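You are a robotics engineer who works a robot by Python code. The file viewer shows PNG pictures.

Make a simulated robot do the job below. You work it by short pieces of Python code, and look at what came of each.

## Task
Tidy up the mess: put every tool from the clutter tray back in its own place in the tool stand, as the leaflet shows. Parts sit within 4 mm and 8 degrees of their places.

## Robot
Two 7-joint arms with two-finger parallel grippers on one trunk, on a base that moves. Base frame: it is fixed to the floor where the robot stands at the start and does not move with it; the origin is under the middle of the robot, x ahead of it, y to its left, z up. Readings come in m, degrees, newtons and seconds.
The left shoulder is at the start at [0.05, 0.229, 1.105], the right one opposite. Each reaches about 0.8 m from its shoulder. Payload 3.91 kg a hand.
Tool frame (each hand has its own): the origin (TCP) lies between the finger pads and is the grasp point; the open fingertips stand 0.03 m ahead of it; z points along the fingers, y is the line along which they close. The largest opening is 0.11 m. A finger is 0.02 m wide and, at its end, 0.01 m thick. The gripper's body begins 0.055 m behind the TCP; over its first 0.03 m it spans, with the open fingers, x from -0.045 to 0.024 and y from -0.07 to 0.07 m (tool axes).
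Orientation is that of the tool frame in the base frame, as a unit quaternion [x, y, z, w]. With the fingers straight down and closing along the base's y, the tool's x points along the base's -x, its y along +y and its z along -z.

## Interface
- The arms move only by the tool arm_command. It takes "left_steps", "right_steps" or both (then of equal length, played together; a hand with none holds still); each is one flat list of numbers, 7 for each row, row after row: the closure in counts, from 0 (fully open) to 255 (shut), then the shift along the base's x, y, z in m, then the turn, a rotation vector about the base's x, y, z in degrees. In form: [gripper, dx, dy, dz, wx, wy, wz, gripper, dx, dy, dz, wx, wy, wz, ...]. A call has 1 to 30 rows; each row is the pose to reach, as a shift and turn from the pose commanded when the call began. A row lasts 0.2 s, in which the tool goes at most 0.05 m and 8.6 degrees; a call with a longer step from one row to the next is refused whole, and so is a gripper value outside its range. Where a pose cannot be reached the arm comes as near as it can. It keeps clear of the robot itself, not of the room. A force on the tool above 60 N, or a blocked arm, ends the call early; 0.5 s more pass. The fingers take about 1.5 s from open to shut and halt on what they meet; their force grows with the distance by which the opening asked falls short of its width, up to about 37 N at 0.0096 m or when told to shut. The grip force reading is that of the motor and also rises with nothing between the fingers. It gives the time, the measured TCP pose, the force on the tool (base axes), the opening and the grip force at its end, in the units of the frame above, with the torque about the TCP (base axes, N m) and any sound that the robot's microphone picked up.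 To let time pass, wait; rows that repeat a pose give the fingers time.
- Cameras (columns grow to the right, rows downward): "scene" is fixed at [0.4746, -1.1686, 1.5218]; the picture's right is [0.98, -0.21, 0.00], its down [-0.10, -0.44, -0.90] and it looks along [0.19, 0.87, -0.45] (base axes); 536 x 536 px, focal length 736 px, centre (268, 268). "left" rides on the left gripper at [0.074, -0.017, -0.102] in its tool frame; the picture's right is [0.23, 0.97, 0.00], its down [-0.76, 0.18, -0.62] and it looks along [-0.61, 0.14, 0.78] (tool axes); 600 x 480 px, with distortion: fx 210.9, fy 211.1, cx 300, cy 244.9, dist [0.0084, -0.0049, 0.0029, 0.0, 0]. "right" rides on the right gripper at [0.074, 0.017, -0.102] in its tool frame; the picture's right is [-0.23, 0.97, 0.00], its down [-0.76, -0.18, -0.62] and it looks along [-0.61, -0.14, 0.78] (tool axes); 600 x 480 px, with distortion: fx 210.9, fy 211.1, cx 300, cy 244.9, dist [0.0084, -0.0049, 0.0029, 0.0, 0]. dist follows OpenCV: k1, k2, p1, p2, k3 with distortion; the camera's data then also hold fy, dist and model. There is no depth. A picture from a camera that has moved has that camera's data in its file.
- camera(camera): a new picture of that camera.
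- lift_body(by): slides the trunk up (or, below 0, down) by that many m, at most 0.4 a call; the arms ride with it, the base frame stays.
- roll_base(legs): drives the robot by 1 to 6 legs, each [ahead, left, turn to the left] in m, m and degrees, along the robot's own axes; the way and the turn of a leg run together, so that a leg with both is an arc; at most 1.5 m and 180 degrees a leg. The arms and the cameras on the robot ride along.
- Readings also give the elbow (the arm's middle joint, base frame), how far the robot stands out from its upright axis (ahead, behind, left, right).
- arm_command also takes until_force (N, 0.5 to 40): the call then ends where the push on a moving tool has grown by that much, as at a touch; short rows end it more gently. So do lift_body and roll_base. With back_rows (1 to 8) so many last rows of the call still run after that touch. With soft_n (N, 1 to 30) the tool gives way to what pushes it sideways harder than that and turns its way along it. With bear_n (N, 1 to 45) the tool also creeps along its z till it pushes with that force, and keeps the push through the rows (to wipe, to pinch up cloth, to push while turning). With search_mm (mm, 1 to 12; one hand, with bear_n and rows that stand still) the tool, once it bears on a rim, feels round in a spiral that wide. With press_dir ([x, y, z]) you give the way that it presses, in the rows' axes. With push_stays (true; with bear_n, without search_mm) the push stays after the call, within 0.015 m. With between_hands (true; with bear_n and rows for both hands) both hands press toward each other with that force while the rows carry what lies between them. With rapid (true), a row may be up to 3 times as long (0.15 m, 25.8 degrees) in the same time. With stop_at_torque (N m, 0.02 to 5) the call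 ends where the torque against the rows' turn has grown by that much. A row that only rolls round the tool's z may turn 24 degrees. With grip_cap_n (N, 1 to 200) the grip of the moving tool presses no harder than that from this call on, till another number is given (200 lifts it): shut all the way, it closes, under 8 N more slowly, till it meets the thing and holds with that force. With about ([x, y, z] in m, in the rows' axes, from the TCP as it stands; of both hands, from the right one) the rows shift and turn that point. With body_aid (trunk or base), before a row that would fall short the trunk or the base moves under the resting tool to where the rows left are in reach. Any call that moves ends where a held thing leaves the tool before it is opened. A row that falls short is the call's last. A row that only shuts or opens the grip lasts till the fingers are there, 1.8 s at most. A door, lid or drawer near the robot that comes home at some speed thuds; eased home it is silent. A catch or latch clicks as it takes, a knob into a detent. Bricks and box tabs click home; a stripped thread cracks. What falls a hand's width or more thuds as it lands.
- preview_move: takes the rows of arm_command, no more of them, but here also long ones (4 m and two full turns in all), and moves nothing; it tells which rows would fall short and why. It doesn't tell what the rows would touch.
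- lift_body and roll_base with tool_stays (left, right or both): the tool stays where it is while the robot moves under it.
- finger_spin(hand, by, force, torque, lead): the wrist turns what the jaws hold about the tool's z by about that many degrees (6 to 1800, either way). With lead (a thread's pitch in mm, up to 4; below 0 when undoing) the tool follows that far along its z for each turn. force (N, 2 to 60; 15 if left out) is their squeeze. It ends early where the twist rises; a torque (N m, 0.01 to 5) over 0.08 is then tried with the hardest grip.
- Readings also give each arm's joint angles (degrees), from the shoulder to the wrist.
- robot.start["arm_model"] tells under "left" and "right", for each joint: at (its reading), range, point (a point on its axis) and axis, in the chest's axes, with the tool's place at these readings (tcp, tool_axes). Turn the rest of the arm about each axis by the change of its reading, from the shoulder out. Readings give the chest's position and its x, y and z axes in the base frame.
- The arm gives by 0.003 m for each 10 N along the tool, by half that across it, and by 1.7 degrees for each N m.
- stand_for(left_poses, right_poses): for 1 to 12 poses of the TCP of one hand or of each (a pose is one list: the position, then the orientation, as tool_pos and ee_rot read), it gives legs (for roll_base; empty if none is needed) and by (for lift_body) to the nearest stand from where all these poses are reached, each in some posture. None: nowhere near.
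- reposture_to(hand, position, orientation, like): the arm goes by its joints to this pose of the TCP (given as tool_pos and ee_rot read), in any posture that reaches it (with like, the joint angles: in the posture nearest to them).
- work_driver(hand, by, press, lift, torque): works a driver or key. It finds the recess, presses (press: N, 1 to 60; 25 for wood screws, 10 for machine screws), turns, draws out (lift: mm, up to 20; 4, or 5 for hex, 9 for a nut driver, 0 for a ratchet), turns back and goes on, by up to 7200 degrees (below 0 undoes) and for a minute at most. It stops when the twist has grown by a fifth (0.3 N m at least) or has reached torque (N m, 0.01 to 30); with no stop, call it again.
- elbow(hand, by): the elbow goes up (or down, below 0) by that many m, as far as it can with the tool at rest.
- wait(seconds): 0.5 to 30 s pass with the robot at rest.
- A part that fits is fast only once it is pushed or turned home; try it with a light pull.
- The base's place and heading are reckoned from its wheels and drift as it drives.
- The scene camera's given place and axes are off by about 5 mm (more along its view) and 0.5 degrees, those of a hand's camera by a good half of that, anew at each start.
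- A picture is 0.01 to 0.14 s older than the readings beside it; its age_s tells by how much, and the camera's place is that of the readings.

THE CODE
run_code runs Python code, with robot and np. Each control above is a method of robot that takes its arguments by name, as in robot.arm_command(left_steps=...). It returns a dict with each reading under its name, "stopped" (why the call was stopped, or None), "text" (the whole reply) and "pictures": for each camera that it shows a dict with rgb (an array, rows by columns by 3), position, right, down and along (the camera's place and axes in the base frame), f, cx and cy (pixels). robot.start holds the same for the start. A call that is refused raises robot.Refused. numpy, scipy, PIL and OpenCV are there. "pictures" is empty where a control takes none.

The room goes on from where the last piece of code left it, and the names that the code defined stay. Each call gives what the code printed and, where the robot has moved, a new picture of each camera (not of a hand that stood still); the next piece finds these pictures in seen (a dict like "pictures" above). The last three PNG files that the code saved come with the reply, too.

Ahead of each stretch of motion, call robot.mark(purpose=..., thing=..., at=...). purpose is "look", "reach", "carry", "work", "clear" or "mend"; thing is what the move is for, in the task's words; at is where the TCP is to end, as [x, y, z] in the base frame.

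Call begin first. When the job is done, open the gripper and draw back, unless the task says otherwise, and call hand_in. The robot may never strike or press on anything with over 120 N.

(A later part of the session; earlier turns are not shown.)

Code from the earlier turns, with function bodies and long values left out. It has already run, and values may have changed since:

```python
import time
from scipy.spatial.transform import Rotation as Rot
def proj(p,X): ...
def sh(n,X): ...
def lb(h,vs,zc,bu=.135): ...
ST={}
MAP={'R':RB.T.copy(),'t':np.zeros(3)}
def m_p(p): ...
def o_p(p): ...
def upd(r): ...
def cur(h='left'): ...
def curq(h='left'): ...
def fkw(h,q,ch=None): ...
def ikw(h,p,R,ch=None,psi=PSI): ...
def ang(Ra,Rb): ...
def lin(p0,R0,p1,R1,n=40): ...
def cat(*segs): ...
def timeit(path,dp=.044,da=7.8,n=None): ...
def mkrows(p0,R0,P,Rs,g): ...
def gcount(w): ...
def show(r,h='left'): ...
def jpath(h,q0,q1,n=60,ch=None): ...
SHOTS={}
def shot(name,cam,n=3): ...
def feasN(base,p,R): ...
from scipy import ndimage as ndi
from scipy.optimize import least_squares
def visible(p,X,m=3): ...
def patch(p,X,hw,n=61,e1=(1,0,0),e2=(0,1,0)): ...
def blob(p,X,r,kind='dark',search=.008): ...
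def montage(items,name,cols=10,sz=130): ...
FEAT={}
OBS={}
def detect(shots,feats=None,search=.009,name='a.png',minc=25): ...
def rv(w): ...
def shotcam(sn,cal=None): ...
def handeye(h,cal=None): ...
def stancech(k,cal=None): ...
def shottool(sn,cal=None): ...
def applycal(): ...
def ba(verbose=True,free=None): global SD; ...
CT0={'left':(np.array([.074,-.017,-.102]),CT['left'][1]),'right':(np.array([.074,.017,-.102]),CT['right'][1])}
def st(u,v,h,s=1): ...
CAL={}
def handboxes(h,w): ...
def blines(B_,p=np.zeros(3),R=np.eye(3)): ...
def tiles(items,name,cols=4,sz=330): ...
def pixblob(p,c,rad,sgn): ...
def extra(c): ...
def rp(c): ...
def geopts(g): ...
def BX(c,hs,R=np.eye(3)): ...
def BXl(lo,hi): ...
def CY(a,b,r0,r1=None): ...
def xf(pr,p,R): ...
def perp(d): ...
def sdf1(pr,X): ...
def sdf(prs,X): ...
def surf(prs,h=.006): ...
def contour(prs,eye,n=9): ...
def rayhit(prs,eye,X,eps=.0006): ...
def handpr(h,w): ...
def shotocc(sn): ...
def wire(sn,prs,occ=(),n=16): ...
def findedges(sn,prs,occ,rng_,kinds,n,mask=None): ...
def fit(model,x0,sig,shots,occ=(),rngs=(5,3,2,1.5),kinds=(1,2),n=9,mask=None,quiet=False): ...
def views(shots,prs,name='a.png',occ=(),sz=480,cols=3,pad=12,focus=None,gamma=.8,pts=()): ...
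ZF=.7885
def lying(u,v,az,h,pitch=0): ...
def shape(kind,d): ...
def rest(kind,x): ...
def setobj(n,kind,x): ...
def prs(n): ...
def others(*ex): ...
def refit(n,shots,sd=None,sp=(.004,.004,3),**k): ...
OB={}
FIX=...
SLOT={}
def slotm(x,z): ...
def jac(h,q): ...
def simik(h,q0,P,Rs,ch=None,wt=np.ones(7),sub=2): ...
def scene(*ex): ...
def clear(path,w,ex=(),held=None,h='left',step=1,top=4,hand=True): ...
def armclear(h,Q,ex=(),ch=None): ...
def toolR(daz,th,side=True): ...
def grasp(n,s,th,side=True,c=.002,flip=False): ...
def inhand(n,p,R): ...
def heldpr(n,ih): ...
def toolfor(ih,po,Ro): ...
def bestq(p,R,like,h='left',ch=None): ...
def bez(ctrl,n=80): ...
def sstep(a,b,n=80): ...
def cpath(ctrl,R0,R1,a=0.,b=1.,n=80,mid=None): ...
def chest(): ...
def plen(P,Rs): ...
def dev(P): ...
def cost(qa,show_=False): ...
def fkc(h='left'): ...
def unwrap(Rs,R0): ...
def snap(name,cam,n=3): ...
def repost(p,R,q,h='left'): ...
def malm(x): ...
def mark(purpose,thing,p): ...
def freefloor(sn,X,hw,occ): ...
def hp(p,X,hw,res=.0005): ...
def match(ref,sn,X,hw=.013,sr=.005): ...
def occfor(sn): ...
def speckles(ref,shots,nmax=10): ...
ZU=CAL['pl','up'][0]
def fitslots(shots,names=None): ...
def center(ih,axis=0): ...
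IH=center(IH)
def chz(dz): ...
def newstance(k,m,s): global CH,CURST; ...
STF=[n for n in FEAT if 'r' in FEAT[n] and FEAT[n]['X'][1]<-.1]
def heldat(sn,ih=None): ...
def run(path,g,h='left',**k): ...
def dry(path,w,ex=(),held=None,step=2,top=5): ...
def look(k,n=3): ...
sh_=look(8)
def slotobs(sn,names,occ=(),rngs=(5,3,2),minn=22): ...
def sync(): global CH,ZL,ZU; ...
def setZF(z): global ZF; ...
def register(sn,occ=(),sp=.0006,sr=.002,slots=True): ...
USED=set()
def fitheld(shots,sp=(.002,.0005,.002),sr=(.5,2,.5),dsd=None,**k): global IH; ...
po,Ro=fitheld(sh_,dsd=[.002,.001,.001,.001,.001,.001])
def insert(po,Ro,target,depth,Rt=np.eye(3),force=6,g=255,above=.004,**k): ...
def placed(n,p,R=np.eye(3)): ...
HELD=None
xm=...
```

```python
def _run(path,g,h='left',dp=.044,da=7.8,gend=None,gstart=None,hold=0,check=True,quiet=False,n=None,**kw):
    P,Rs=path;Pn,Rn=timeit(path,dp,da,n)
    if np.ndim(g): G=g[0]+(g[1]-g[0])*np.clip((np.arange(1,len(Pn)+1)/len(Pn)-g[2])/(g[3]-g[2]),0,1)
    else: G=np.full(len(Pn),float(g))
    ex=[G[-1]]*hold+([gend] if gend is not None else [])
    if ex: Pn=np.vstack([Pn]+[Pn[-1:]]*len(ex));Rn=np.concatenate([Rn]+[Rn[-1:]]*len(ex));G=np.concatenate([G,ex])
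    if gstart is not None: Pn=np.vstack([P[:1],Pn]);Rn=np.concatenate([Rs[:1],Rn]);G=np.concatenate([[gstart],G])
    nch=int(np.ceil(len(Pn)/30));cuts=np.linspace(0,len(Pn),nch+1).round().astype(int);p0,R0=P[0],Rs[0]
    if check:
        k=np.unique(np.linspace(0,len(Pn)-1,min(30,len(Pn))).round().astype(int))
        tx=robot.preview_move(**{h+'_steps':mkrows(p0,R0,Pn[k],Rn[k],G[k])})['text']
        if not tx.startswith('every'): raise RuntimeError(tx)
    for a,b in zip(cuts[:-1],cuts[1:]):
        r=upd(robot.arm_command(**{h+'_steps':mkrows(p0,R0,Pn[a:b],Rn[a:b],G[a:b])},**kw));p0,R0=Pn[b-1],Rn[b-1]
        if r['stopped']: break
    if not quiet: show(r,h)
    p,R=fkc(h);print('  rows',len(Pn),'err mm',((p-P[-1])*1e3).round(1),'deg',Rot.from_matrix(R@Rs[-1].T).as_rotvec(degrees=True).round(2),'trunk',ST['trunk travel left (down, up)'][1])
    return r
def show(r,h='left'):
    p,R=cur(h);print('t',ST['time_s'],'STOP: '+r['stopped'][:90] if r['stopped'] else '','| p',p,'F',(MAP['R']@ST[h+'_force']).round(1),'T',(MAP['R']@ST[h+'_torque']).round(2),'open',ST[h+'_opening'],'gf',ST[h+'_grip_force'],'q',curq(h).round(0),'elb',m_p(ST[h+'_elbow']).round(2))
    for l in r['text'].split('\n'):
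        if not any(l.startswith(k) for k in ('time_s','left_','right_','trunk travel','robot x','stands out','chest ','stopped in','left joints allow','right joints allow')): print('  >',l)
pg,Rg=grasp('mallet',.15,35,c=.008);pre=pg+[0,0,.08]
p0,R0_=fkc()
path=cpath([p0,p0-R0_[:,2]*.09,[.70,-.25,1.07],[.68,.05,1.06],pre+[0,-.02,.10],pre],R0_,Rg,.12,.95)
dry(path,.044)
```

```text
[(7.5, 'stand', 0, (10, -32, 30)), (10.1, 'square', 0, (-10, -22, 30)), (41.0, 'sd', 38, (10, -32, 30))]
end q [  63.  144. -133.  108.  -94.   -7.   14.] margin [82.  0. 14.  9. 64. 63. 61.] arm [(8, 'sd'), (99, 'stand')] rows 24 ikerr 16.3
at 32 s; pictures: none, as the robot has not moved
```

```python
def posts(p,R,ch=None,step=15.,neg=None):
    q,m,E=ikw('left',p,R,ch,np.arange(-180,180,step))
    for a,b,e in zip(q,m,E):
        if neg is None or (a[5]<0)==neg: print('  ',a.round().astype(int),int(b),e.round(2),armclear('left',a,ch=ch)[0])
print('grasp');posts(pg,Rg,neg=True)
print(robot.preview_move(left_steps=mkrows(p0,R0_,*timeit(path),150))['text'])
Q=simik('left',curq(),*path);print(Q[::8].round())
```

```text
grasp
   [102  83 133  95 -56 -63  29] 14 [0.62 0.22 1.23] (109, 'mallet')
   [ 32  35 144  95 -11 -95  75] 2 [0.58 0.08 1.02] (109, 'mallet')
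   [ 24  27 138  95   0 -97  86] 8 [0.53 0.07 0.98] (89, 'dmid')
   [ 15  19 131  95  11 -96  97] 15 [0.49 0.08 0.95] (78, 'dmid')
   [  6  13 123  95  21 -92 108] 22 [0.44 0.1  0.94] (85, 'rim')
   [ -3   7 115  95  31 -87 118] 27 [0.39 0.12 0.93] (100, 'mallet')
   [-14   4 105  95  40 -81 127] 26 [0.34 0.15 0.94] (105, 'mallet')
   [-24   2  95  95  48 -73 135] 24 [0.31 0.19 0.95] (109, 'mallet')
   [-35   1  85  95  56 -64 143] 24 [0.28 0.23 0.98] (109, 'mallet')
   [-46   3  76  95  62 -54 150] 19 [0.26 0.27 1.02] (109, 'mallet')
   [-56   7  66  95  68 -44 156] 9 [0.26 0.3  1.06] (109, 'mallet')
   [  23   97 -138   95  -62  -54   22] 9 [0.6  0.26 1.25] (109, 'mallet')
   [  88  145 -144   95   24   -1 -118] 1 [0.37 0.38 1.23] (109, 'mallet')
left hand would fall short: row 21, 22, 23, 24 (row 21: joint 1, 7 at its end (1 is at the shoulder); short by 0.018 m and 2.0 degrees; another posture of the arm reaches the last pose; with body_aid the robot looks for a place from which the rows are in reach)
[[  46.   30.  -46.   55.   83.  -33.  -41.]
 [  40.   45.  -46.   78.   78.  -35.  -25.]
 [  38.   59.  -44.   94.   80.  -41.  -23.]
 [  38.   73.  -42.  105.   86.  -49.  -31.]
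 [  36.   89.  -41.  114.   94.  -52.  -44.]
 [  36.  108.  -47.  123.  100.  -49.  -62.]
 [  39.  126.  -61.  131.   98.  -42.  -82.]
 [  43.  142.  -80.  135.   89.  -31. -105.]
 [  30.  146. -101.  130.   19.   -2.  -60.]
 [  50.  147. -121.  118.  -74.   -3.    4.]]
at 32 s; pictures: scene
```

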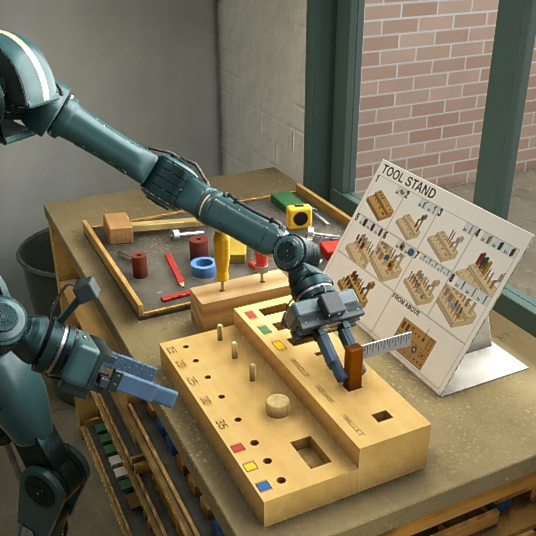

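```python
open('/workdir/runs/start0/opt.py','w').write('''
def bfk(q):
    S=np.array([.05,.229,0]);R1=Ry(-q[:,0]);R2=R1@Rx(q[:,1]);R3=R2@Rz(q[:,2]);E=S+R3@E0;R4=R3@Ry(-q[:,3]);Wr=E+R4@F0
    R5=R4@Rz(q[:,4]);R6=R5@Ry(-q[:,5]);R7=R6@Rz(q[:,6])@T0;p=Wr+R7[:,:,2]*.19
    ax=np.stack([-R1[:,:,1],R1[:,:,0],R2[:,:,2],-R3[:,:,1],R4[:,:,2],-R5[:,:,1],R6[:,:,2]],1)
    pt=np.stack([np.broadcast_to(S,E.shape)]*3+[E]+[Wr]*3,1)
    return p,R7,E,Wr,np.swapaxes(np.concatenate([np.cross(ax,p[:,None]-pt),ax*.3],2),1,2)
JW=np.ones(7)
def bsim(q0,P,Rs,ch,its=2):
    o,Rb=ch;Pc=(P-o)@Rb;Rc=Rb.T@Rs;N,T_=P.shape[:2];q=np.array(np.broadcast_to(q0,(N,7)),float);Q=np.zeros((N,T_,7));ER=np.zeros((N,T_));EE=np.zeros((N,T_,3));WW=EE.copy()
    for t in range(T_):
        for it in range(its):
            p,R,E,Wr,J=bfk(q);D=Rc[:,t]@np.swapaxes(R,1,2);e=np.concatenate([Pc[:,t]-p,.15*np.stack([D[:,2,1]-D[:,1,2],D[:,0,2]-D[:,2,0],D[:,1,0]-D[:,0,1]],1)],1)
            Jw=J/JW;dq=np.degrees((np.swapaxes(Jw,1,2)@np.linalg.solve(Jw@np.swapaxes(Jw,1,2)+1e-4*np.eye(6),e[...,None]))[...,0])/JW
            q=q+np.clip(dq,-30,30);q[:,3]=np.maximum(q[:,3],9)
        Q[:,t]=q;ER[:,t]=np.linalg.norm(e,axis=1);EE[:,t]=E@Rb.T+o;WW[:,t]=Wr@Rb.T+o
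    return Q,ER,EE,WW
GL=np.array([.2,-.8,.76]);GH=np.array([1.22,.7,1.2]);GS=.008
def mkgrid(ex=()):
    ax=[np.arange(a,b,GS) for a,b in zip(GL,GH)];G=np.full([len(a) for a in ax],.09,np.float32)
    D=scene(*ex);D['rh']=xf(handpr('right',.11),*fkc('right'))
    for n,prs_ in D.items():
        for pr in prs_:
            s=surf([pr],.2);i0=np.maximum(((s.min(0)-.09-GL)/GS).astype(int),0);i1=np.maximum(((s.max(0)+.09-GL)/GS).astype(int)+1,0);sl=tuple(slice(a,b) for a,b in zip(i0,i1))
            X=np.stack(np.meshgrid(*[a[k] for a,k in zip(ax,sl)],indexing='ij'),-1)
            if X.size: G[sl]=np.minimum(G[sl],sdf1(pr,X))
    return G
def gd(G,X): return ndi.map_coordinates(G,((X.reshape(-1,3)-GL)/GS).T,order=1,cval=.09).reshape(X.shape[:-1])
def thin(X,h):
    keep=[np.argmax(np.linalg.norm(X-X.mean(0),axis=1))];d=np.linalg.norm(X-X[keep[0]],axis=1)
    while d.max()>h: keep.append(d.argmax());d=np.minimum(d,np.linalg.norm(X-X[keep[-1]],axis=1))
    return X[keep]
def optpath(p1,R1,w,e0,e1,held=None,ex=(),start=None,tail=None,longway=False,ch=None,iters=14,N=110,mind=.025,like=None,G=None,seed=0,quiet=False,ab=(.1,.9),w0=None):
    from scipy.interpolate import BSpline
    ch=ch or chest();q0=curq() if start is None else start;p0,R0=fkw('left',q0,ch)[:2];G=mkgrid(ex) if G is None else G
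    pts=thin(surf(handpr('left',w),.006),.017)
    if held is not None: pts=np.vstack([pts,thin(surf(held,.005),.012)])
    wv=Rot.from_matrix(R1@R0.T).as_rotvec()
    if longway: wv=wv*(1-2*np.pi/np.linalg.norm(wv))
    a=p0+e0;b=p1+e1;base=np.array([a+(b-a)*f for f in (.25,.5,.75)]);dist=np.linalg.norm(b-a);base[:,2]+=np.array([.7,1,.7])*min(.12,.25*dist)
    kn=np.concatenate([[0]*3,np.linspace(0,1,5),[1]*3])
    def mk(X,n):
        t=np.linspace(0,1,n);Bm=BSpline(kn,np.eye(7),3)(t);M=len(X)
        C_=np.concatenate([np.broadcast_to([p0,a],(M,2,3)),base+X[:,:9].reshape(M,3,3)*.06,np.broadcast_to([b,p1],(M,2,3))],1);P=Bm@C_
        f=np.clip((t-ab[0])/(ab[1]-ab[0]),0,1);f=.5*f+.5*f*f*(3-2*f)
        off=(np.sin(np.pi*f)[None,:,None]*X[:,None,9:12]+.5*np.sin(2*np.pi*f)[None,:,None]*X[:,None,12:15])*.35
        return P,rv(off.reshape(-1,3)).reshape(M,n,3,3)@(rv(f[:,None]*wv)@R0)
    n=36
    def cost(X,full=False):
        P,Rs=mk(X,n);dP=np.linalg.norm(np.diff(P,axis=1),axis=2);tr=(Rs[:,1:]*Rs[:,:-1]).sum((2,3));dA=np.degrees(np.arccos(np.clip((tr-1)/2,-1,1)))
        c=np.hypot(dP/.044,dA/7.8).sum(1)+60*np.linalg.norm(np.diff(P,2,axis=1),axis=2).sum(1)*.3
        d=gd(G,P[:,:,None]+pts@np.swapaxes(Rs,2,3)).min(2);s=np.concatenate([np.zeros((len(X),1)),np.cumsum(dP,1)],1)
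        need=np.minimum(mind,np.minimum(d[:,:1]-.001+.2*s,d[:,-1:]-.001+.2*(s[:,-1:]-s)));c+=600*np.maximum(0,need-d).sum(1)
        Pq,Rq=P,Rs
        if tail is not None: Pq=np.concatenate([P,np.broadcast_to(tail[0],(len(X),)+tail[0].shape)],1);Rq=np.concatenate([Rs,np.broadcast_to(tail[1],(len(X),)+tail[1].shape)],1)
        Q,ER,E,Wr=bsim(q0,Pq,Rq,ch);mg=np.minimum(Q-LO,HI-Q);mg[...,3]=np.minimum(HI[3]-Q[...,3],Q[...,3]-5)
        c+=.25*np.maximum(0,12-mg).sum((1,2))+100*np.maximum(0,ER-.003).sum(1)+.012*np.linalg.norm(np.diff(Q,axis=1),axis=2).sum(1)+.3*np.maximum(0,np.abs(np.diff(Q,axis=1)).max(2)-14).sum(1)
        tt=np.linspace(0,1,7)[:,None];A_=E[:,:,None]*(1-tt)+Wr[:,:,None]*tt;da=(gd(G,A_)-np.linspace(.06,.042,7)).min(2);c+=400*np.maximum(0,.02-da).sum(1)
        hb=np.hypot(*(np.concatenate([A_,Pq[:,:,None]],2)-ch[0])[...,:2].transpose(3,0,1,2)).min(2);c+=200*np.maximum(0,.24-hb).sum(1)
        if like is not None: c+=.05*np.linalg.norm(Q[:,-1]-like,axis=1)
        return (c,Q,mg,d,da,ER) if full else c
    rg=np.random.default_rng(seed);mu=np.zeros(15);Cv=np.eye(15);best=(1e9,mu)
    for it in range(iters):
        X=rg.multivariate_normal(mu,Cv,N);X[0]=mu;X[1]=best[1];c=cost(X);i=np.argsort(c)[:N//6]
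        if c[i[0]]<best[0]: best=(c[i[0]],X[i[0]].copy())
        D=X[i]-mu;Cv=.45*Cv+.55*(.6*D.T@D/len(i)+.4*np.diag(X[i].var(0)));mu=X[i].mean(0)
    c,Q,mg,d,da,ER=cost(best[1][None],True);P,Rs=mk(best[1][None],120);path=(P[0],Rs[0])
    if not quiet: print('cost %.1f rows %d'%(c[0],len(timeit(path)[0])),'endq',Q[0,-1].round(),'margin',mg[0].min(0).round(),'mid clear %.0f arm %.0f ikerr %.1f zmax %.2f'%(d[0,5:-5].min()*1e3,da.min()*1e3,ER.max()*1e3,P[0,:,2].max()))
    return path,c[0],Q[0]
''')
exec(open('/workdir/runs/start0/opt.py').read())
t=time.time();G=mkgrid();print(time.time()-t)
cand={}
for th,side in ((35,True),(15,True),(0,True),(15,False)):
    pg,Rg=grasp('mallet',.15,th,side,c=.008);pre=pg+[0,0,.08];print(th,side,end=' ')
    cand[th,side]=optpath(pre,Rg,.044,-R0_[:,2]*.06,np.array([0,0,.04]),tail=lin(pre,Rg,pg,Rg,4),G=G)
print(time.time()-t)
```

```text
0.5051736831665039
35 True cost 41.6 rows 24 endq [   4.   96. -121.   95.  119.   56. -156.] margin [66. 19. 26. 24. 29. 59. 16.] mid clear 40 arm 9 ikerr 3.6 zmax 1.08
15 True cost 40.0 rows 23 endq [  25.  106. -126.   92.   83.   21. -129.] margin [76. 20. 21. 25. 48. 48. 43.] mid clear 28 arm 9 ikerr 2.6 zmax 1.06
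0 True cost 40.0 rows 24 endq [  16.  104. -114.   85.   22.   20.  -67.] margin [ 67.  17.  33.  16.  81.  76. 105.] mid clear 37 arm 9 ikerr 3.0 zmax 1.07
15 False cost 37.4 rows 23 endq [  16.  104. -120.   92.   86.   24.   50.] margin [ 70.  18.  27.  15.  78.  66. 109.] mid clear 42 arm 9 ikerr 2.3 zmax 1.07
20.37070322036743
at 32 s; pictures: none, as the robot has not moved
```

```python
G2=mkgrid(['mallet'])
for th in (35,25,15):
    pg,Rg=grasp('mallet',.15,th,True,c=.008);pre=pg+[0,0,.08];print(th)
    if (th,True) not in cand: cand[th,True]=optpath(pre,Rg,.044,-R0_[:,2]*.06,np.array([0,0,.04]),tail=lin(pre,Rg,pg,Rg,4),G=G)
    path,c,Q=cand[th,True];print(robot.preview_move(left_steps=mkrows(p0,R0_,*timeit(cat(path,lin(pre,Rg,pg,Rg))),150))['text'])
    ih=inhand('mallet',pg,Rg);ph,Rh=toolfor(ih,np.array([*SLOT['mallet'][:2],ZU+.012]),np.eye(3))
    optpath(ph,Rh,.023,np.array([0,0,.08]),np.array([0,0,.06]),held=heldpr('mallet',ih),start=Q[-1],tail=lin(ph,Rh,ph-[0,0,.06],Rh,4),G=G2)
```

```text
35
every row is in reach
cost 49.4 rows 35 endq [  78.   18. -100.   32.  -49.   29.  134.] margin [70. 29. 26. 27. 45. 53. 13.] mid clear 31 arm 30 ikerr 5.4 zmax 1.15
25
cost 40.8 rows 23 endq [   9.  101. -120.   95.  108.   40. -149.] margin [69. 20. 27. 22. 28. 62. 23.] mid clear 43 arm 9 ikerr 3.2 zmax 1.08
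every row is in reach
cost 46.9 rows 32 endq [  83.   19. -125.   36.   19.   19.   89.] margin [66. 17. 11. 21. 56. 70. 19.] mid clear 30 arm 30 ikerr 9.3 zmax 1.10
15
every row is in reach
cost 35.8 rows 26 endq [ 55.  16. -36.  35. 103. -30. -72.] margin [87. 19. 21. 19. 49. 61. 42.] mid clear 30 arm 30 ikerr 3.5 zmax 1.14
at 32 s; pictures: scene
```

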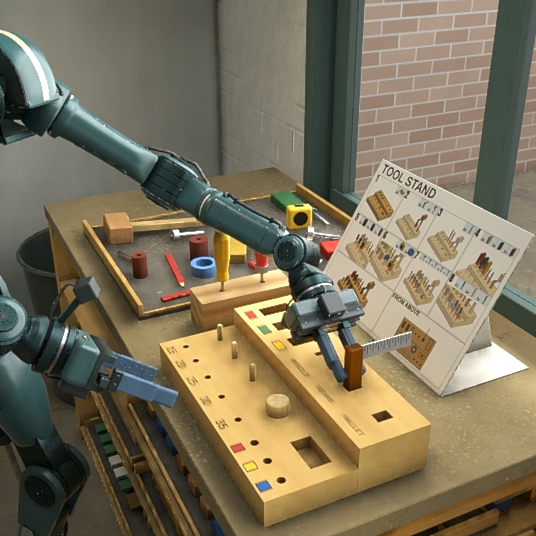

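```python
pg,Rg=grasp('mallet',.15,15,True,c=.008);pre=pg+[0,0,.08];ih=inhand('mallet',pg,Rg);pp,Rp=toolfor(ih,np.array([*SLOT['mallet'][:2],ZU-.048]),np.eye(3))
print(clear((pp,Rp),.044,ex=['mallet']))
path=cand[15,True][0];cl=clear(path,.044,step=3);print(cl)
if cl[0][0]>5:
    mark('clear','try square',pre)
    r=run(path,gcount(.044),gstart=gcount(.044))
    sh_=look(9);views(['R9','S9'],prs('square'),'a.png',sz=500)
```

```text
[(26.0, 'square', 0, (24, -4, -55)), (39.9, 'stand', 0, (103, -9, -113))]
[(7.5, 'stand', 0, (10, -32, 30)), (9.7, 'square', 3, (-10, -22, 30)), (27.6, 'sd', 51, (10, -32, 30))]
t 37.4  | p [0.6543 0.3649 0.9066] F [ 0.2  0.4 -0.2] T [-0.01  0.02 -0.02] open 0.0438 gf 0.0 q [  18.  121. -118.  101.   65.   21. -116.] elb [0.55 0.27 1.37]
  rows 24 err mm [-5.3  1.5  1.6] deg [-0.37 -0.33  0.1 ] trunk 0.046
at 37 s; pictures: scene, left, a.png
```

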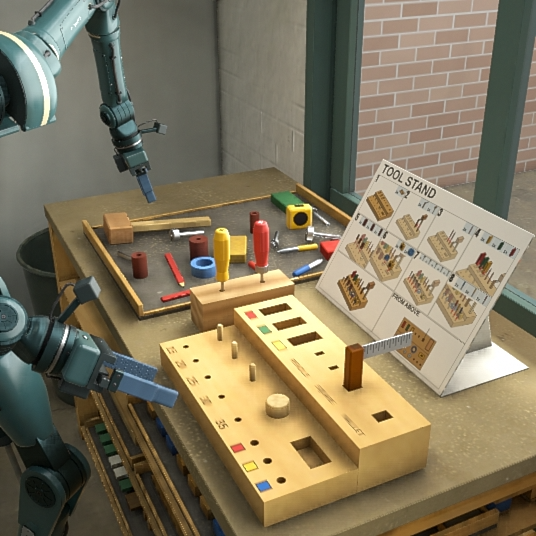

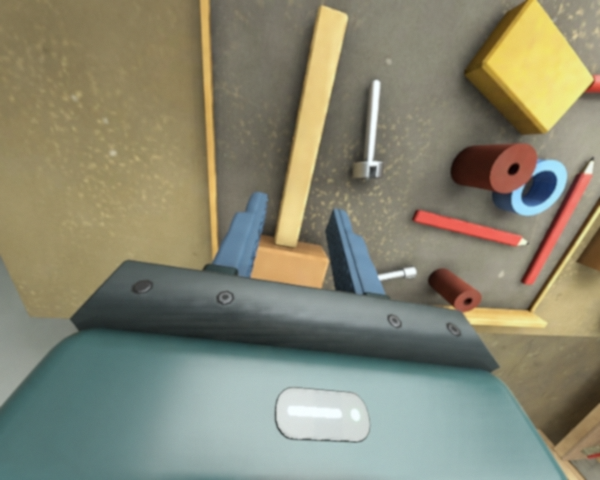

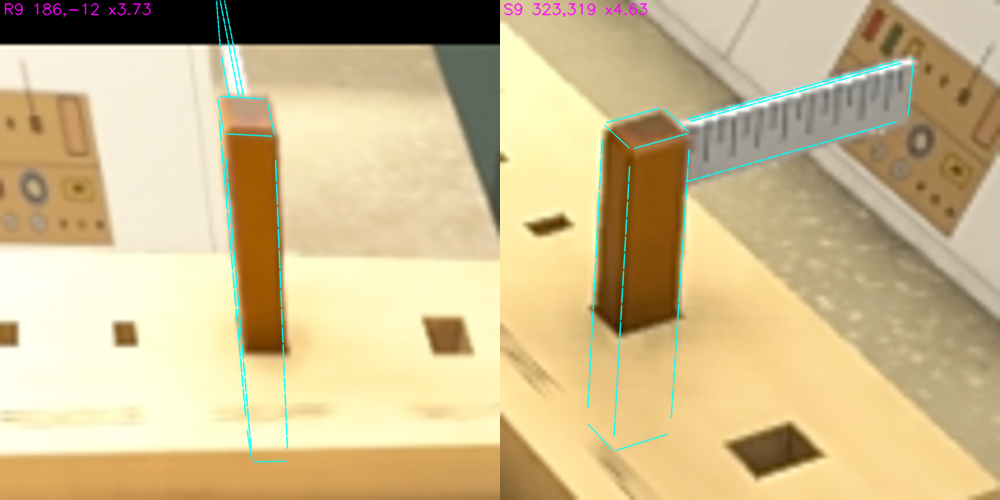

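```python
p=SHOTS['L9'];tp,tR=shottool('L9');print(pre,tp,m_p(p['odo']['position'])-(tp+tR@CT0['left'][0]))
detect(['L9'],['dm','db','spot'],search=.006,name=None);print({n:(OBS['L9',n]-proj(p,FEAT[n]['X'])).round(1).tolist() for n in FEAT if ('L9',n) in OBS})
for sn in ('L7','L5','L6','L1','L3','R1','R0','R2','L0'): SHOTS[sn].pop('occ',None)
speckles('L9',['L7','L5','L6','L1','R1','R0'],8)
ba();sync();print(CAL['sh','L9']*1e3)
```

```text
[0.6591 0.362  0.9071] [0.6538 0.3635 0.9086] [ 0.0001 -0.0005  0.0004]
{'dm': [1.2, 1.2], 'db': [0.8, 0.8], 'spot': [0.9, 0.8]}
[0.585 0.07 ] {'L1': ([0.5, 2.2], 0.94), 'R1': ([0.9, 1.8], 0.95), 'R0': ([0.9, 1.9], 0.94)}
[0.725 0.41 ] {'L7': ([0.6, 1.3], 0.92), 'L5': ([1.0, -0.2], 0.91), 'L6': ([0.7, 0.0], 0.94)}
[0.645 0.25 ] {'L5': ([1.2, 0.5], 0.95), 'L1': ([1.1, 0.6], 0.88), 'R0': ([1.1, 0.5], 0.93)}
[0.705 0.23 ] {'L1': ([0.8, 0.5], 0.8), 'R0': ([0.7, 0.4], 0.82)}
[0.785 0.41 ] {'L7': ([0.4, 1.6], 0.76), 'L5': ([0.4, -0.1], 0.77)}
scene [15.8  0.6 -9.7] [0.01 0.11 0.27] sd [1.2 1.  1.6] [0.05 0.08 0.04]
left [-0.7  0.9  2. ] [-0.17  0.08 -0.09] sd [0.3 0.1 0.4] [0.04 0.07 0.04]
right [-0.5 -2.4  2.1] [ 0.32 -0.16  0.19] sd [0.3 0.1 0.4] [0.04 0.06 0.04]
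('st', 0) [ 1.4 -2.1 -1.8] 0.47
('st', 1) [-0.3 -1.  -1.5] 0.78
('st', 2) [-0.  0.  0.] -0.0
('st', 3) [-0.   0.   0.2] -0.03
('pl', 'low') [0.8239] [0.0004]
('pl', 'up') [0.8579] [0.0004]
('pl', 'drum') [0.8375] [0.0006]
('pl', 'floor') [0.7874] [0.0006]
geo [ 0.0234 -0.0641  0.0251  0.0458  0.0096  0.0294  0.0557] [0.0003 0.0004 0.0002 0.0003 0.0001 0.0005 0.0002]
{'L0': 0.2, 'L1': 0.3, 'L3': 0.3, 'L5': 0.3, 'L6': 0.2, 'L7': 0.6, 'L8': 0.2, 'L9': 0.3, 'R0': 0.2, 'R1': 0.2, 'R2': 0.3, 'R3': 0.3, 'R4': 0.4, 'R7': 0.2, 'R8': 0.2, 'S0': 0.3}
bad []
[ 0.1224  0.1978 -0.1328  0.9392 -0.7033 -0.2955]
at 37 s; pictures: none, as the robot has not moved
```

```python
xm=fit(malm,xm,[.004,.004,3,.003,3,.005,.001,.001,.005,.005,.004],['L9','L7','L5','S0','L1'],occ=others('mallet'),rngs=(4,3,2,1.5))
OB['mallet'].update(d=xm[5:]);OB['mallet']['p'],OB['mallet']['R']=lying(*xm[:5])
def descend(pg,Rg,w,thing,ex=(),**k):
    p0,R0=fkc();path=cpath([p0,(p0+pg)/2*[0,0,1]+pg*[1,1,0],pg],R0,Rg,0,.6);cl=clear(path,w,ex=ex,step=4);print(cl)
    assert cl[0][0]>-.5
    mark('reach',thing,pg);return run(path,gcount(w),dp=.03,**k)
pg,Rg=grasp('mallet',.152,15,True,c=.008)
r=descend(pg,Rg,.044,'mallet',gend=255)
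snap('L10','left',4)
xm2=fit(malm,xm,[.003,.003,2,0,0,0,0,0,0,0,0],['L10'],occ=others('mallet'),rngs=(4,3,2,1.5))
OB['mallet']['p'],OB['mallet']['R']=lying(*xm2[:5]);IH=inhand('mallet',*shottool('L10'));print(IH);views(['L10'],prs('mallet'),sz=700)
```

```text
fit [  0.8063   0.3462 174.2773   0.0095   3.6389   0.1997   0.0235   0.013    0.0529   0.0936   0.0378] sd [0.0001 0.0001 0.0405 0.0003 0.0884 0.0002 0.0001 0.0003 0.0002 0.0002 0.0002] {'L9': (77, 0.48), 'L7': (110, 0.32), 'L5': (70, 0.18), 'S0': (126, 0.32), 'L1': (78, 0.44)}
[(10.2, 'mallet', 64, (-10, 22, 30)), (11.1, 'table', 76, (-10, -32, 30)), (35.9, 'b30', 76, (10, 32, 30)), (50.2, 'rim', 76, (-10, -32, 30))]
t 39.4  | p [0.66   0.3613 0.8277] F [ 0.7 -0.3 -0.6] T [-0.08 -0.    0.01] open 0.0236 gf 37.4 q [  35.  109. -131.   92.   78.   17. -128.] elb [0.57 0.28 1.3 ]
  rows 6 err mm [ 3.3 -1.1  0.3] deg [ 0.22 -0.11 -0.16] trunk 0.046
fit [  0.8072   0.3457 174.5329   0.0095   3.6389   0.1997   0.0235   0.013    0.0529   0.0936   0.0378] sd [0.0015 0.0003 0.1456 0.     0.     0.     0.     0.     0.     0.     0.    ] {'L10': (17, 0.3)}
(array([ 0.1344, -0.0007,  0.0677]), array([[ 0.0081,  0.3211, -0.947 ],
       [ 1.    , -0.0045,  0.007 ],
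       [-0.002 , -0.947 , -0.3211]]))
at 39 s; pictures: scene, left, a.png
```

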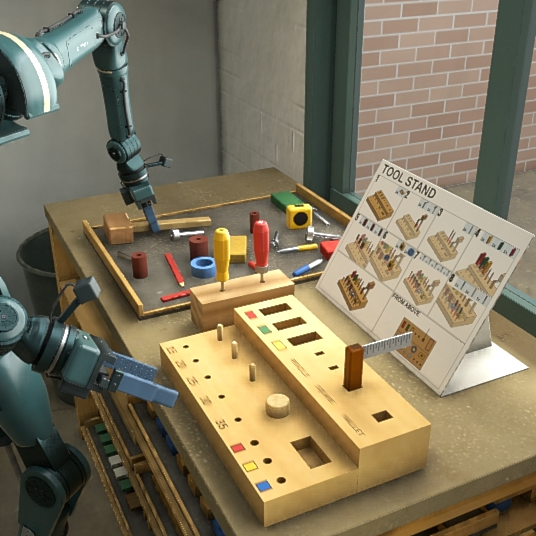

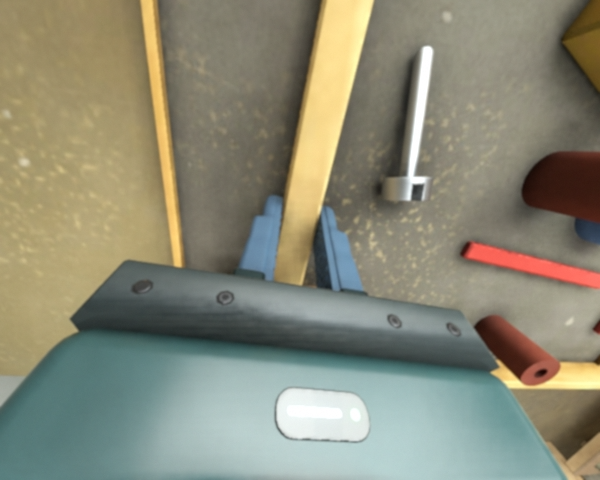

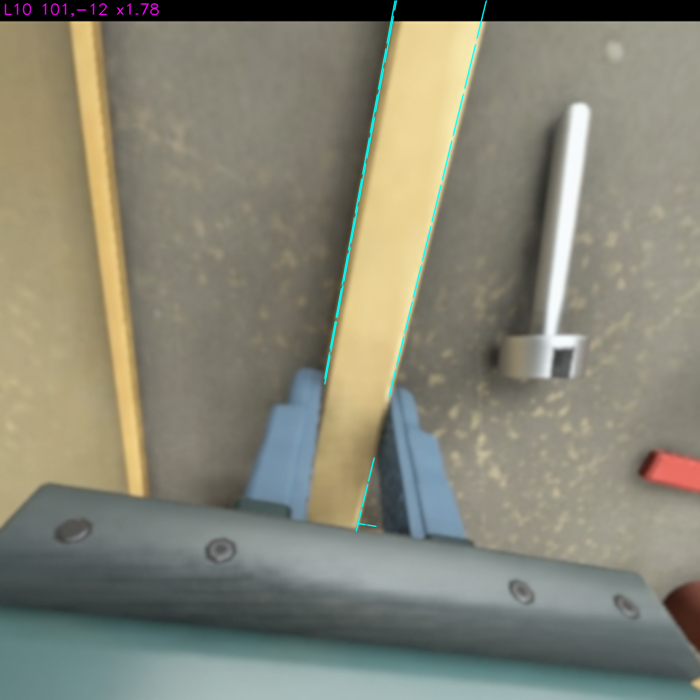

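```python
CMD={'left':(pg+[-.0053,.0015,.0016]*np.array([-1,-1,-1]),Rg.copy())}
_run0=_run
def _run(path,g,h='left',blend=None,**k):
    P,Rs=path;p,R=fkc(h);L=np.linalg.norm(P[-1]-P[0])
    if blend is None: blend=1. if L>.15 else (.5 if L>.03 and 'until_force' not in k else 0.)
    off=np.zeros(3) if CMD.get(h) is None else CMD[h][0]-p;ow=np.zeros(3) if CMD.get(h) is None else Rot.from_matrix(CMD[h][1]@R.T).as_rotvec()
    f=np.linspace(0,1,len(P))[:,None]*blend;P2=P-off*f;R2=rv(-ow*f)@Rs
    import io,contextlib
    buf=io.StringIO()
    with contextlib.redirect_stdout(buf): r=_run0((P2,R2),g,h,**k)
    print('\n'.join(l for l in buf.getvalue().split('\n') if l and not l.startswith('  rows')))
    p,R=fkc(h);CMD[h]=None if r['stopped'] else (P2[-1]+off,rv(ow)@R2[-1])
    print('  err mm',((p-P[-1])*1e3).round(1),'deg',Rot.from_matrix(R@Rs[-1].T).as_rotvec(degrees=True).round(2),'cmd-fk',None if CMD[h] is None else ((CMD[h][0]-p)*1e3).round(1),'trunk',ST['trunk travel left (down, up)'][1])
    return r
HELD='mallet';IH=center(IH)
ph,Rh=toolfor(IH,np.array([*SLOT['mallet'][:2],ZU+.016]),np.eye(3))
res=[optpath(ph,Rh,.023,np.array([0,0,.08]),np.array([0,0,.05]),held=heldpr('mallet',IH),tail=lin(ph,Rh,ph-[0,0,.064],Rh,4),G=G2,seed=s_,like=np.array([55,20,-50,40,85,-30,-40])) for s_ in (0,1,2)]
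path=min(res,key=lambda x:x[1])[0];print(clear(path,.023,ex=['mallet'],held=heldpr('mallet',IH),step=3))
print(robot.preview_move(left_steps=mkrows(path[0][0],path[1][0],*timeit(cat(path,lin(ph,Rh,ph-[0,0,.064],Rh)),n=None,dp=.06,da=11),255))['text'])
```

```text
cost 37.2 rows 26 endq [ 54.  15. -35.  35. 101. -30. -71.] margin [94. 22. 16. 23. 60. 52. 44.] mid clear 26 arm 30 ikerr 3.9 zmax 1.13
cost 37.3 rows 26 endq [ 54.  14. -32.  35.  98. -31. -71.] margin [89. 19. 16. 18. 66. 46. 44.] mid clear 30 arm 30 ikerr 4.2 zmax 1.14
cost 37.3 rows 26 endq [ 55.  16. -38.  35. 104. -29. -72.] margin [93. 19. 16. 16. 60. 61. 44.] mid clear 30 arm 30 ikerr 4.0 zmax 1.14
[(3.0, 'table', 0, (132, 12, 74)), (21.6, 'square', 102, (137, -12, 62)), (25.5, 'rim', 0, (-111, -47, 4)), (25.9, 'stand', 117, (132, -12, 74))]
every row is in reach
at 39 s; pictures: scene
```

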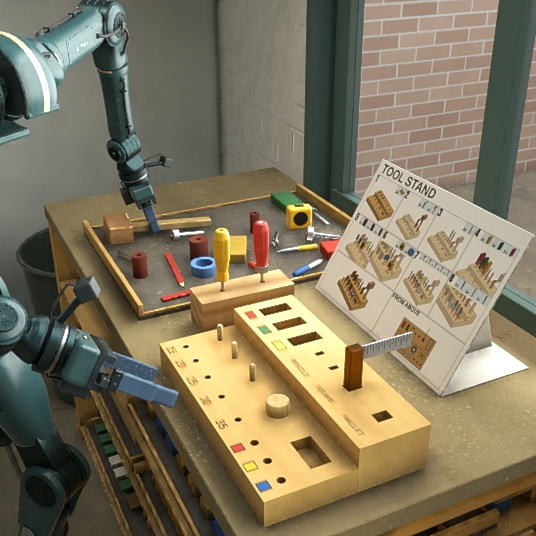

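```python
mark('carry','mallet',ph-[0,0,.063])
r=run(path,255)
sh_=look(11);register('R11',heldat('L11'))
views(sh_,heldat('L11')+slotm(SLOT['mallet'],ZU),sz=520)
```

```text
t 45.1  | p [ 0.7067 -0.537   1.0224] F [-0.4  1.  -2.6] T [ 0.05 -0.02 -0.01] open 0.0233 gf 36.5 q [ 58.  23. -47.  49.  94. -28. -48.] elb [ 0.59 -0.08  1.09]
  err mm [-4.5 -0.3 -1.5] deg [ 0.23  0.06 -0.02] cmd-fk [4.5 0.3 1.5] trunk 0.046
  R11 17 marks, rms 0.09 corr [ 0.1  0.4 -0.1 -0.1  0.5  0.7]
at 45 s; pictures: scene, left, a.png
```

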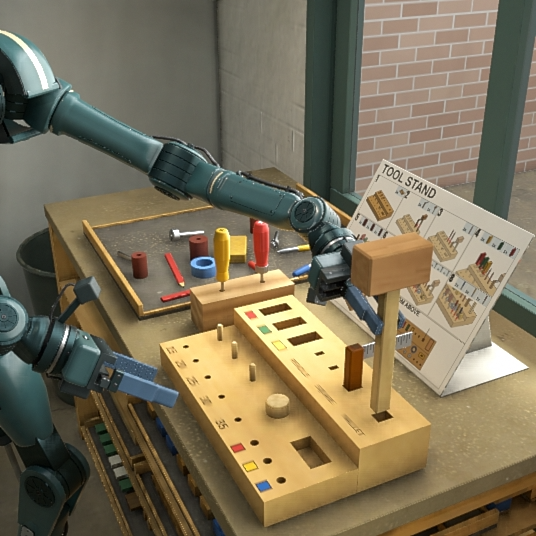

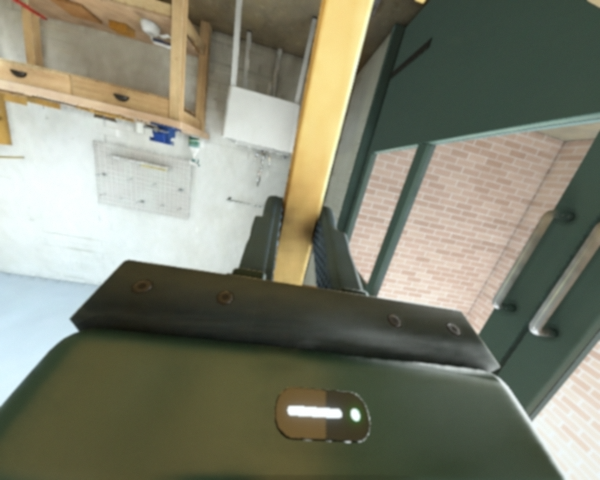

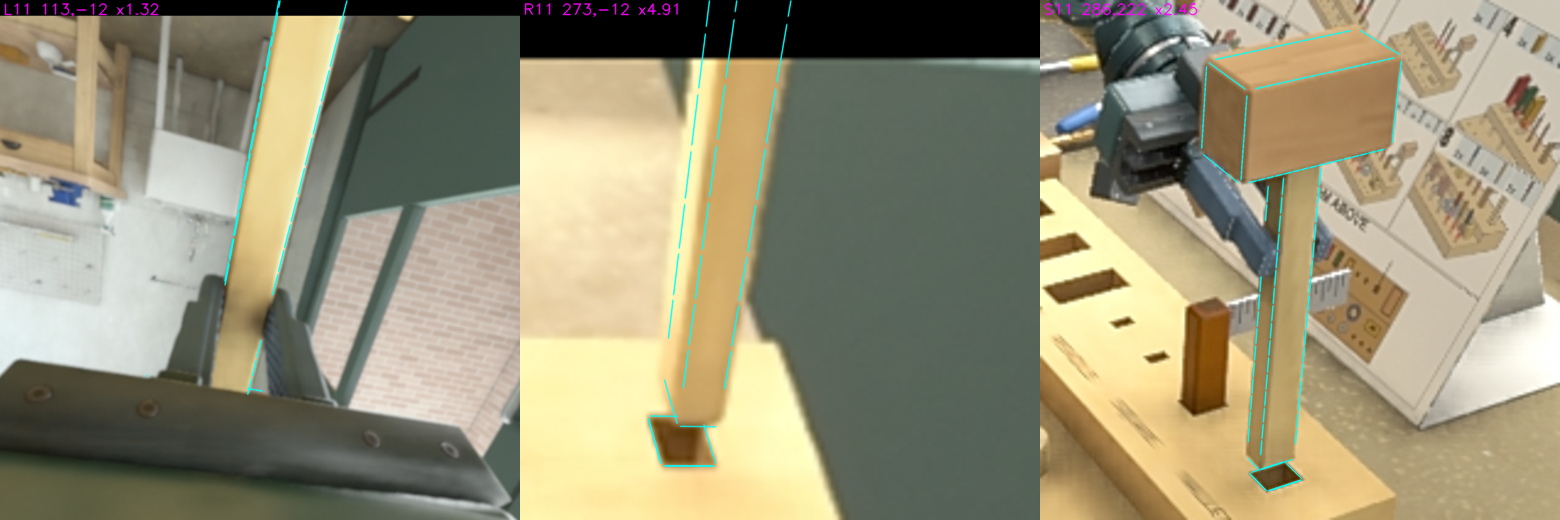

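```python
OB['mallet']['d'][1:3]=.022,.016
po,Ro=fitheld(sh_,dsd=[.003,.001,.001,.002,.002,.002]);print('off',((po-[*SLOT['mallet'][:2],ZU])*1e3).round(1))
views(['R11','S11'],heldat('L11')+slotm(SLOT['mallet'],ZU),sz=600,focus=[BX([*SLOT['mallet'][:2],ZU+.03],[.015,.015,.04])])
```

```text
shift [ 0.6  0.7 -1.6] turn [-1.4 -0.4 -0.3] d [199.9  22.1  16.6  51.7  92.4  44. ] | end [ 0.7081 -0.5579  0.8722] axis [-0.002  0.004  1.   ] yaw 1.4
off [-3.6  0.9 14.3]
at 45 s; pictures: a.png
```

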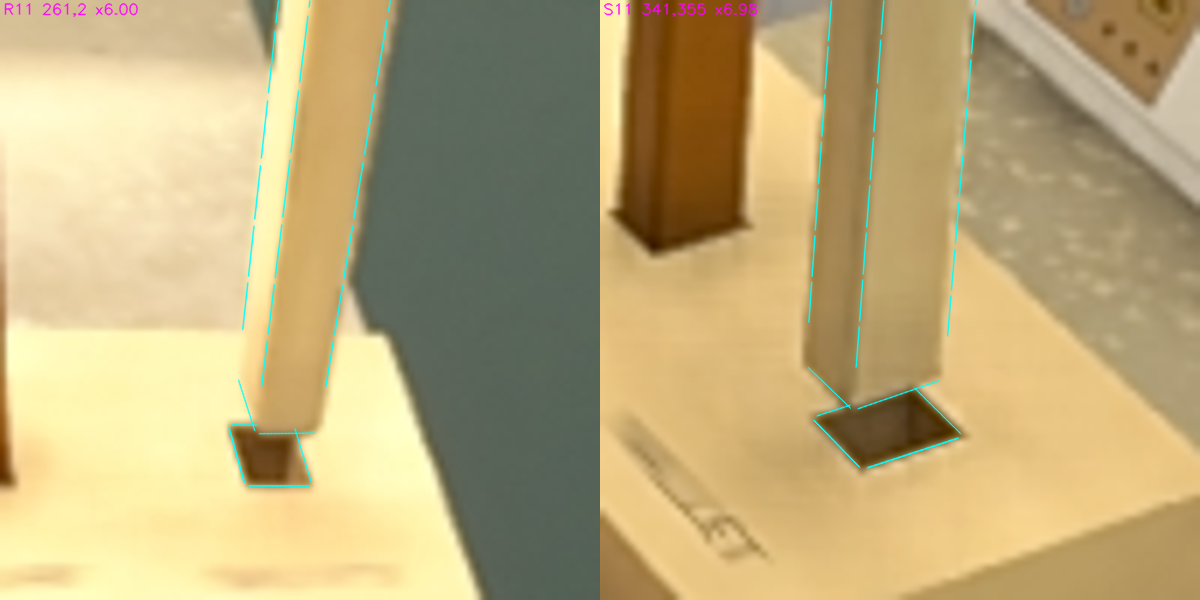

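```python
def insert(po,Ro,target,depth,Rt=np.eye(3),force=6,g=255,above=.004,two=None,**k):
    p0,R0=fkc();ih=(R0.T@(po-p0),R0.T@Ro);t=np.array(target,float)
    p1,R1=toolfor(ih,t+[0,0,min(above,po[2]-t[2]-.001)],Rt)
    if two or (two is None and np.linalg.norm((po-t)[:2])>.002):
        pa=p1+[0,0,.001];run(lin(p0,R0,pa,R1,20),g,dp=.008,da=2,blend=0,quiet=True);p0,R0=fkc();print('  at rim',((p0+R0@ih[0]-t)*1e3).round(1))
        p1[2]=min(p1[2],p0[2]-.002)
    p2=p1.copy();p2[2]=toolfor(ih,t-[0,0,depth],Rt)[0][2]
    path=cat(lin(p0,R0,p1,R1,20),lin(p1,R1,p2,R1,40))
    r=run(path,g,dp=.005,da=2,until_force=force,**k);p,R=fkc();e=p+R@ih[0]-t;print('  end rel. to rim',(e*1e3).round(1));return e
e=insert(po,Ro,[*SLOT['mallet'][:2],ZU],.054)
```

```text
err mm [ 0.9 -0.5  1.3] deg [ 0.03 -0.02 -0.04] cmd-fk [3.5 0.8 0.2] trunk 0.046
  at rim [ 1.  -0.4  6.3]
t 49.1  | p [ 0.7126 -0.5384  0.956 ] F [ 0.4 -0.1 -2.4] T [ 0.02  0.1  -0.01] open 0.0233 gf 37.0 q [ 56.  14. -34.  30. 105. -33. -77.] elb [ 0.56 -0.11  1.08]
  err mm [2.4 0.7 1.5] deg [-0.02  0.1   0.01] cmd-fk [ 1.2  0.1 -1.3] trunk 0.046
  end rel. to rim [  2.1   0.7 -52.5]
at 49 s; pictures: scene, left
```

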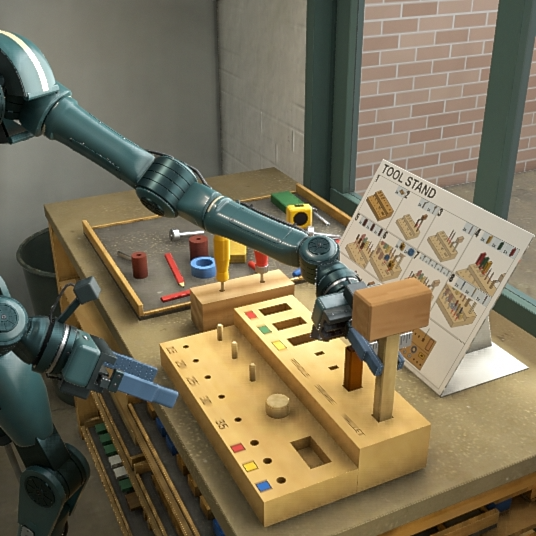

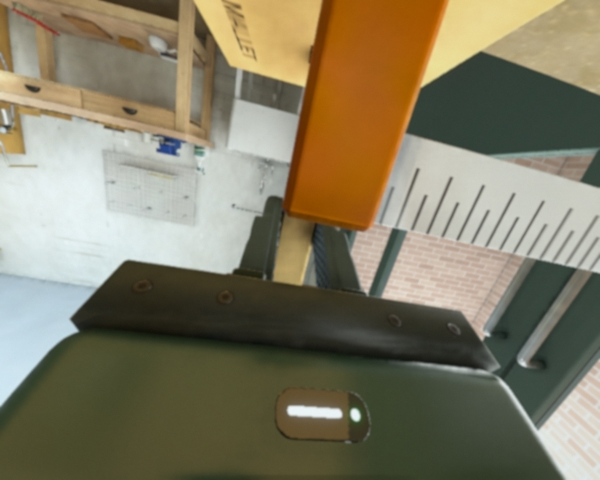

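```python
p0,R0_=fkc();path=lin(p0,R0_,p0+[-.0015,-.0005,-.016],R0_)
print(clear((path[0][-1],path[1][-1]),.044,ex=['mallet']),armclear('left',simik('left',curq(),path[0][::10],path[1][::10]),['mallet']))
r=run(path,255,dp=.005,until_force=6);p,R=fkc();print((p+R@IH[0]-[*SLOT['mallet'][:2],ZU])*1e3)
```

```text
[(5.7, 'square', 0, (24, 4, -55)), (20.3, 'stand', 0, (103, -9, -113))] [(68, 'sd'), (92, 'square')]
t 50.8 STOP: stopped in row 5 (left hand): the force on the tool changed by as much as was asked; the c | p [ 0.7111 -0.5379  0.943 ] F [ 0.2 -0.1 -0.5] T [-0.03 -0.08  0.  ] open 0.0233 gf 37.1 q [ 57.  12. -32.  26. 106. -34. -82.] elb [ 0.55 -0.12  1.08]
  err mm [0.4 0.3 4. ] deg [-0.07 -0.21  0.04] cmd-fk None trunk 0.046
[  1.5594   0.3083 -64.5315]
at 51 s; pictures: scene, left
```

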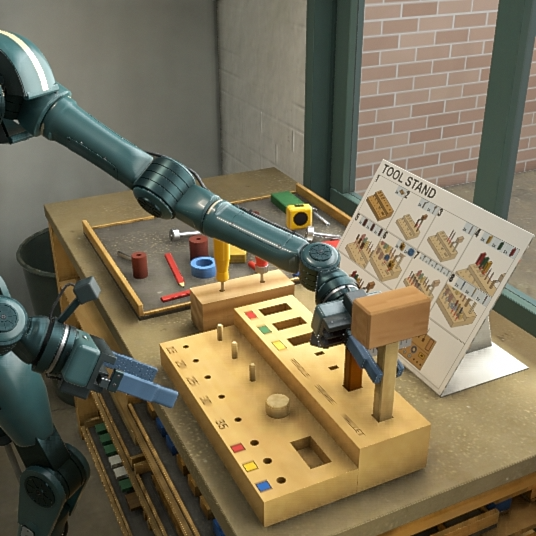

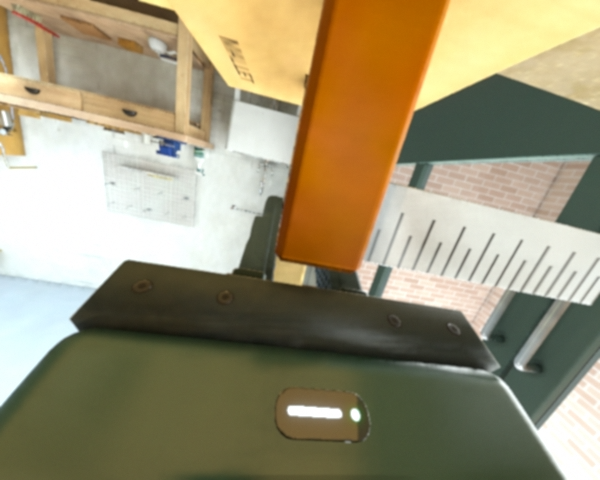

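```python
placed('mallet',[*SLOT['mallet'][:2],ZU-.065]);USED.add('mallet');HELD=None
for n in ('penA','penB'): refit(n,['L9','L7','L1','L3','R1'],sd=[.002,.001,.001])
for n in ('dmid','dbig','roll','yellow'): refit(n,['L9','L1','R1','S0'],sd=.001,quiet=True);print(n,OB[n]['x'])
def survey(n,slot,depth,w,opts,Rt=np.eye(3),c=.001,z=None):
    for th,s,side in opts:
        p,R=grasp(n,s,th,side,c=c);ih=inhand(n,p,R);pp,Rp=toolfor(ih,np.array([*slot[:2],(ZU if z is None else z)-depth]),Rt)
        print(n,th,s,side,[a[:2] for a in clear((p,R),w,ex=[n,'table'],top=3)],'|',[a[:2] for a in clear((pp,Rp),w,ex=[n],top=3)])
o_=[(th,s,True) for th in (25,35) for s in (.09,.11)]
survey('penA',SLOT['pen2'],.055,.028,o_);survey('penB',SLOT['pen2'],.055,.028,o_)
```

```text
fit [  0.651    0.2169 -96.7959   0.1494   0.0129   0.0068] sd [0.0001 0.0002 0.076  0.0002 0.0001 0.0002] {'L9': (100, 0.31), 'L7': (45, 0.37), 'L1': (69, 0.28), 'L3': (71, 0.33), 'R1': (84, 0.22)}
fit [0.5728 0.019  4.0102 0.1479 0.0122 0.0067] sd [0.0002 0.0001 0.0931 0.0002 0.0002 0.0001] {'L9': (100, 0.48), 'L7': (0, 0), 'L1': (77, 0.41), 'L3': (73, 0.22), 'R1': (74, 0.26)}
dmid [0.5672 0.1497 0.     0.05   0.0158 0.0048]
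dbig [0.711  0.1716 0.     0.0498 0.0208 0.0047]
roll [0.6973 0.1035 0.     0.0239 0.0291 0.0185]
yellow [ 0.7721  0.1143 65.1754  0.1002  0.0532  0.0225]
penA 25 0.09 True [(2.2, 'roll'), (30.9, 'dmid'), (32.5, 'dbig')] | [(-7.2, 'stand')]
penA 25 0.11 True [(4.8, 'roll'), (37.4, 'dmid'), (47.1, 'dbig')] | [(12.8, 'stand')]
penA 35 0.09 True [(1.3, 'roll'), (32.0, 'dmid'), (32.5, 'sd')] | [(18.5, 'stand')]
penA 35 0.11 True [(4.9, 'roll'), (16.0, 'sd'), (38.2, 'dmid')] | [(38.5, 'stand')]
penB 25 0.09 True [(12.8, 'penA'), (13.6, 'rim'), (25.1, 'roll')] | [(-7.2, 'stand')]
penB 25 0.11 True [(15.0, 'rim'), (18.2, 'roll'), (29.6, 'penA')] | [(12.8, 'stand')]
penB 35 0.09 True [(14.0, 'rim'), (15.6, 'penA'), (22.1, 'roll')] | [(18.5, 'stand')]
penB 35 0.11 True [(15.4, 'rim'), (17.6, 'roll'), (29.3, 'block')] | [(38.5, 'stand')]
at 51 s; pictures: none, as the robot has not moved
```

```python
def plan2(n,pg,Rg,w,e0,slot,z,depth,Rt=np.eye(3),up=.07,hov=.012,wg=None,seeds=(0,1),back=True,**k):
    G=mkgrid();pre=pg+[0,0,up]
    res=[optpath(pre,Rg,w,np.array(e0,float),np.array([0,0,.035]),tail=lin(pre,Rg,pg,Rg,4),G=G,seed=s_,**k) for s_ in seeds]
    path,c,Q=min(res,key=lambda x:x[1]);print(clear(path,w,step=3))
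    Pn,Rn=timeit(cat(path,lin(pre,Rg,pg,Rg)));i=np.unique(np.linspace(0,len(Pn)-1,30).round().astype(int))
    print(robot.preview_move(left_steps=mkrows(path[0][0],path[1][0],Pn[i],Rn[i],gcount(w)))['text'])
    if back:
        ih=inhand(n,pg,Rg);ph,Rh=toolfor(ih,np.array([*slot[:2],z+hov]),Rt)
        optpath(ph,Rh,wg or w,np.array([0,0,.06]),np.array([0,0,.04]),held=heldpr(n,ih),start=Q[-1],tail=lin(ph,Rh,ph-[0,0,hov+depth],Rh,4),ex=[n])
    return path
print(clear(grasp('penA',.115,30,c=.001),.023,ex=['penA']))
pg,Rg=grasp('penA',.115,30,c=.001)
path=plan2('penA',pg,Rg,.036,[0,.055,.025],SLOT['pen2'],ZU,.05,wg=.013)
```

```text
[(1.0, 'table', 0, (-10, -22, 30)), (8.2, 'roll', 0, (-4, 26, 3)), (31.4, 'sd', 0, (-43, 22, -220)), (42.0, 'dmid', 0, (10, -22, 30))]
cost 28.5 rows 19 endq [ 29.  84. -79. 112.  59. -78.  -2.] margin [95. 35. 68. 17. 58. 22. 90.] mid clear 27 arm 24 ikerr 15.2 zmax 1.05
cost 28.4 rows 19 endq [ 32.  84. -82. 112.  59. -77.  -2.] margin [98. 35. 65. 17. 58. 19. 90.] mid clear 25 arm 25 ikerr 15.3 zmax 1.04
[(6.2, 'mallet', 0, (-10, -18, 10)), (9.7, 'square', 0, (24, 4, -55)), (24.1, 'stand', 0, (103, -9, -113)), (25.4, 'sd', 78, (-10, -18, 30))]
every row is in reach
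cost 22.4 rows 17 endq [ 45.  47. -58.  75.  92. -23. -34.] margin [ 98.  52.  65.  13.  71.  28. 138.] mid clear 32 arm 27 ikerr 0.9 zmax 1.04
at 51 s; pictures: scene
```

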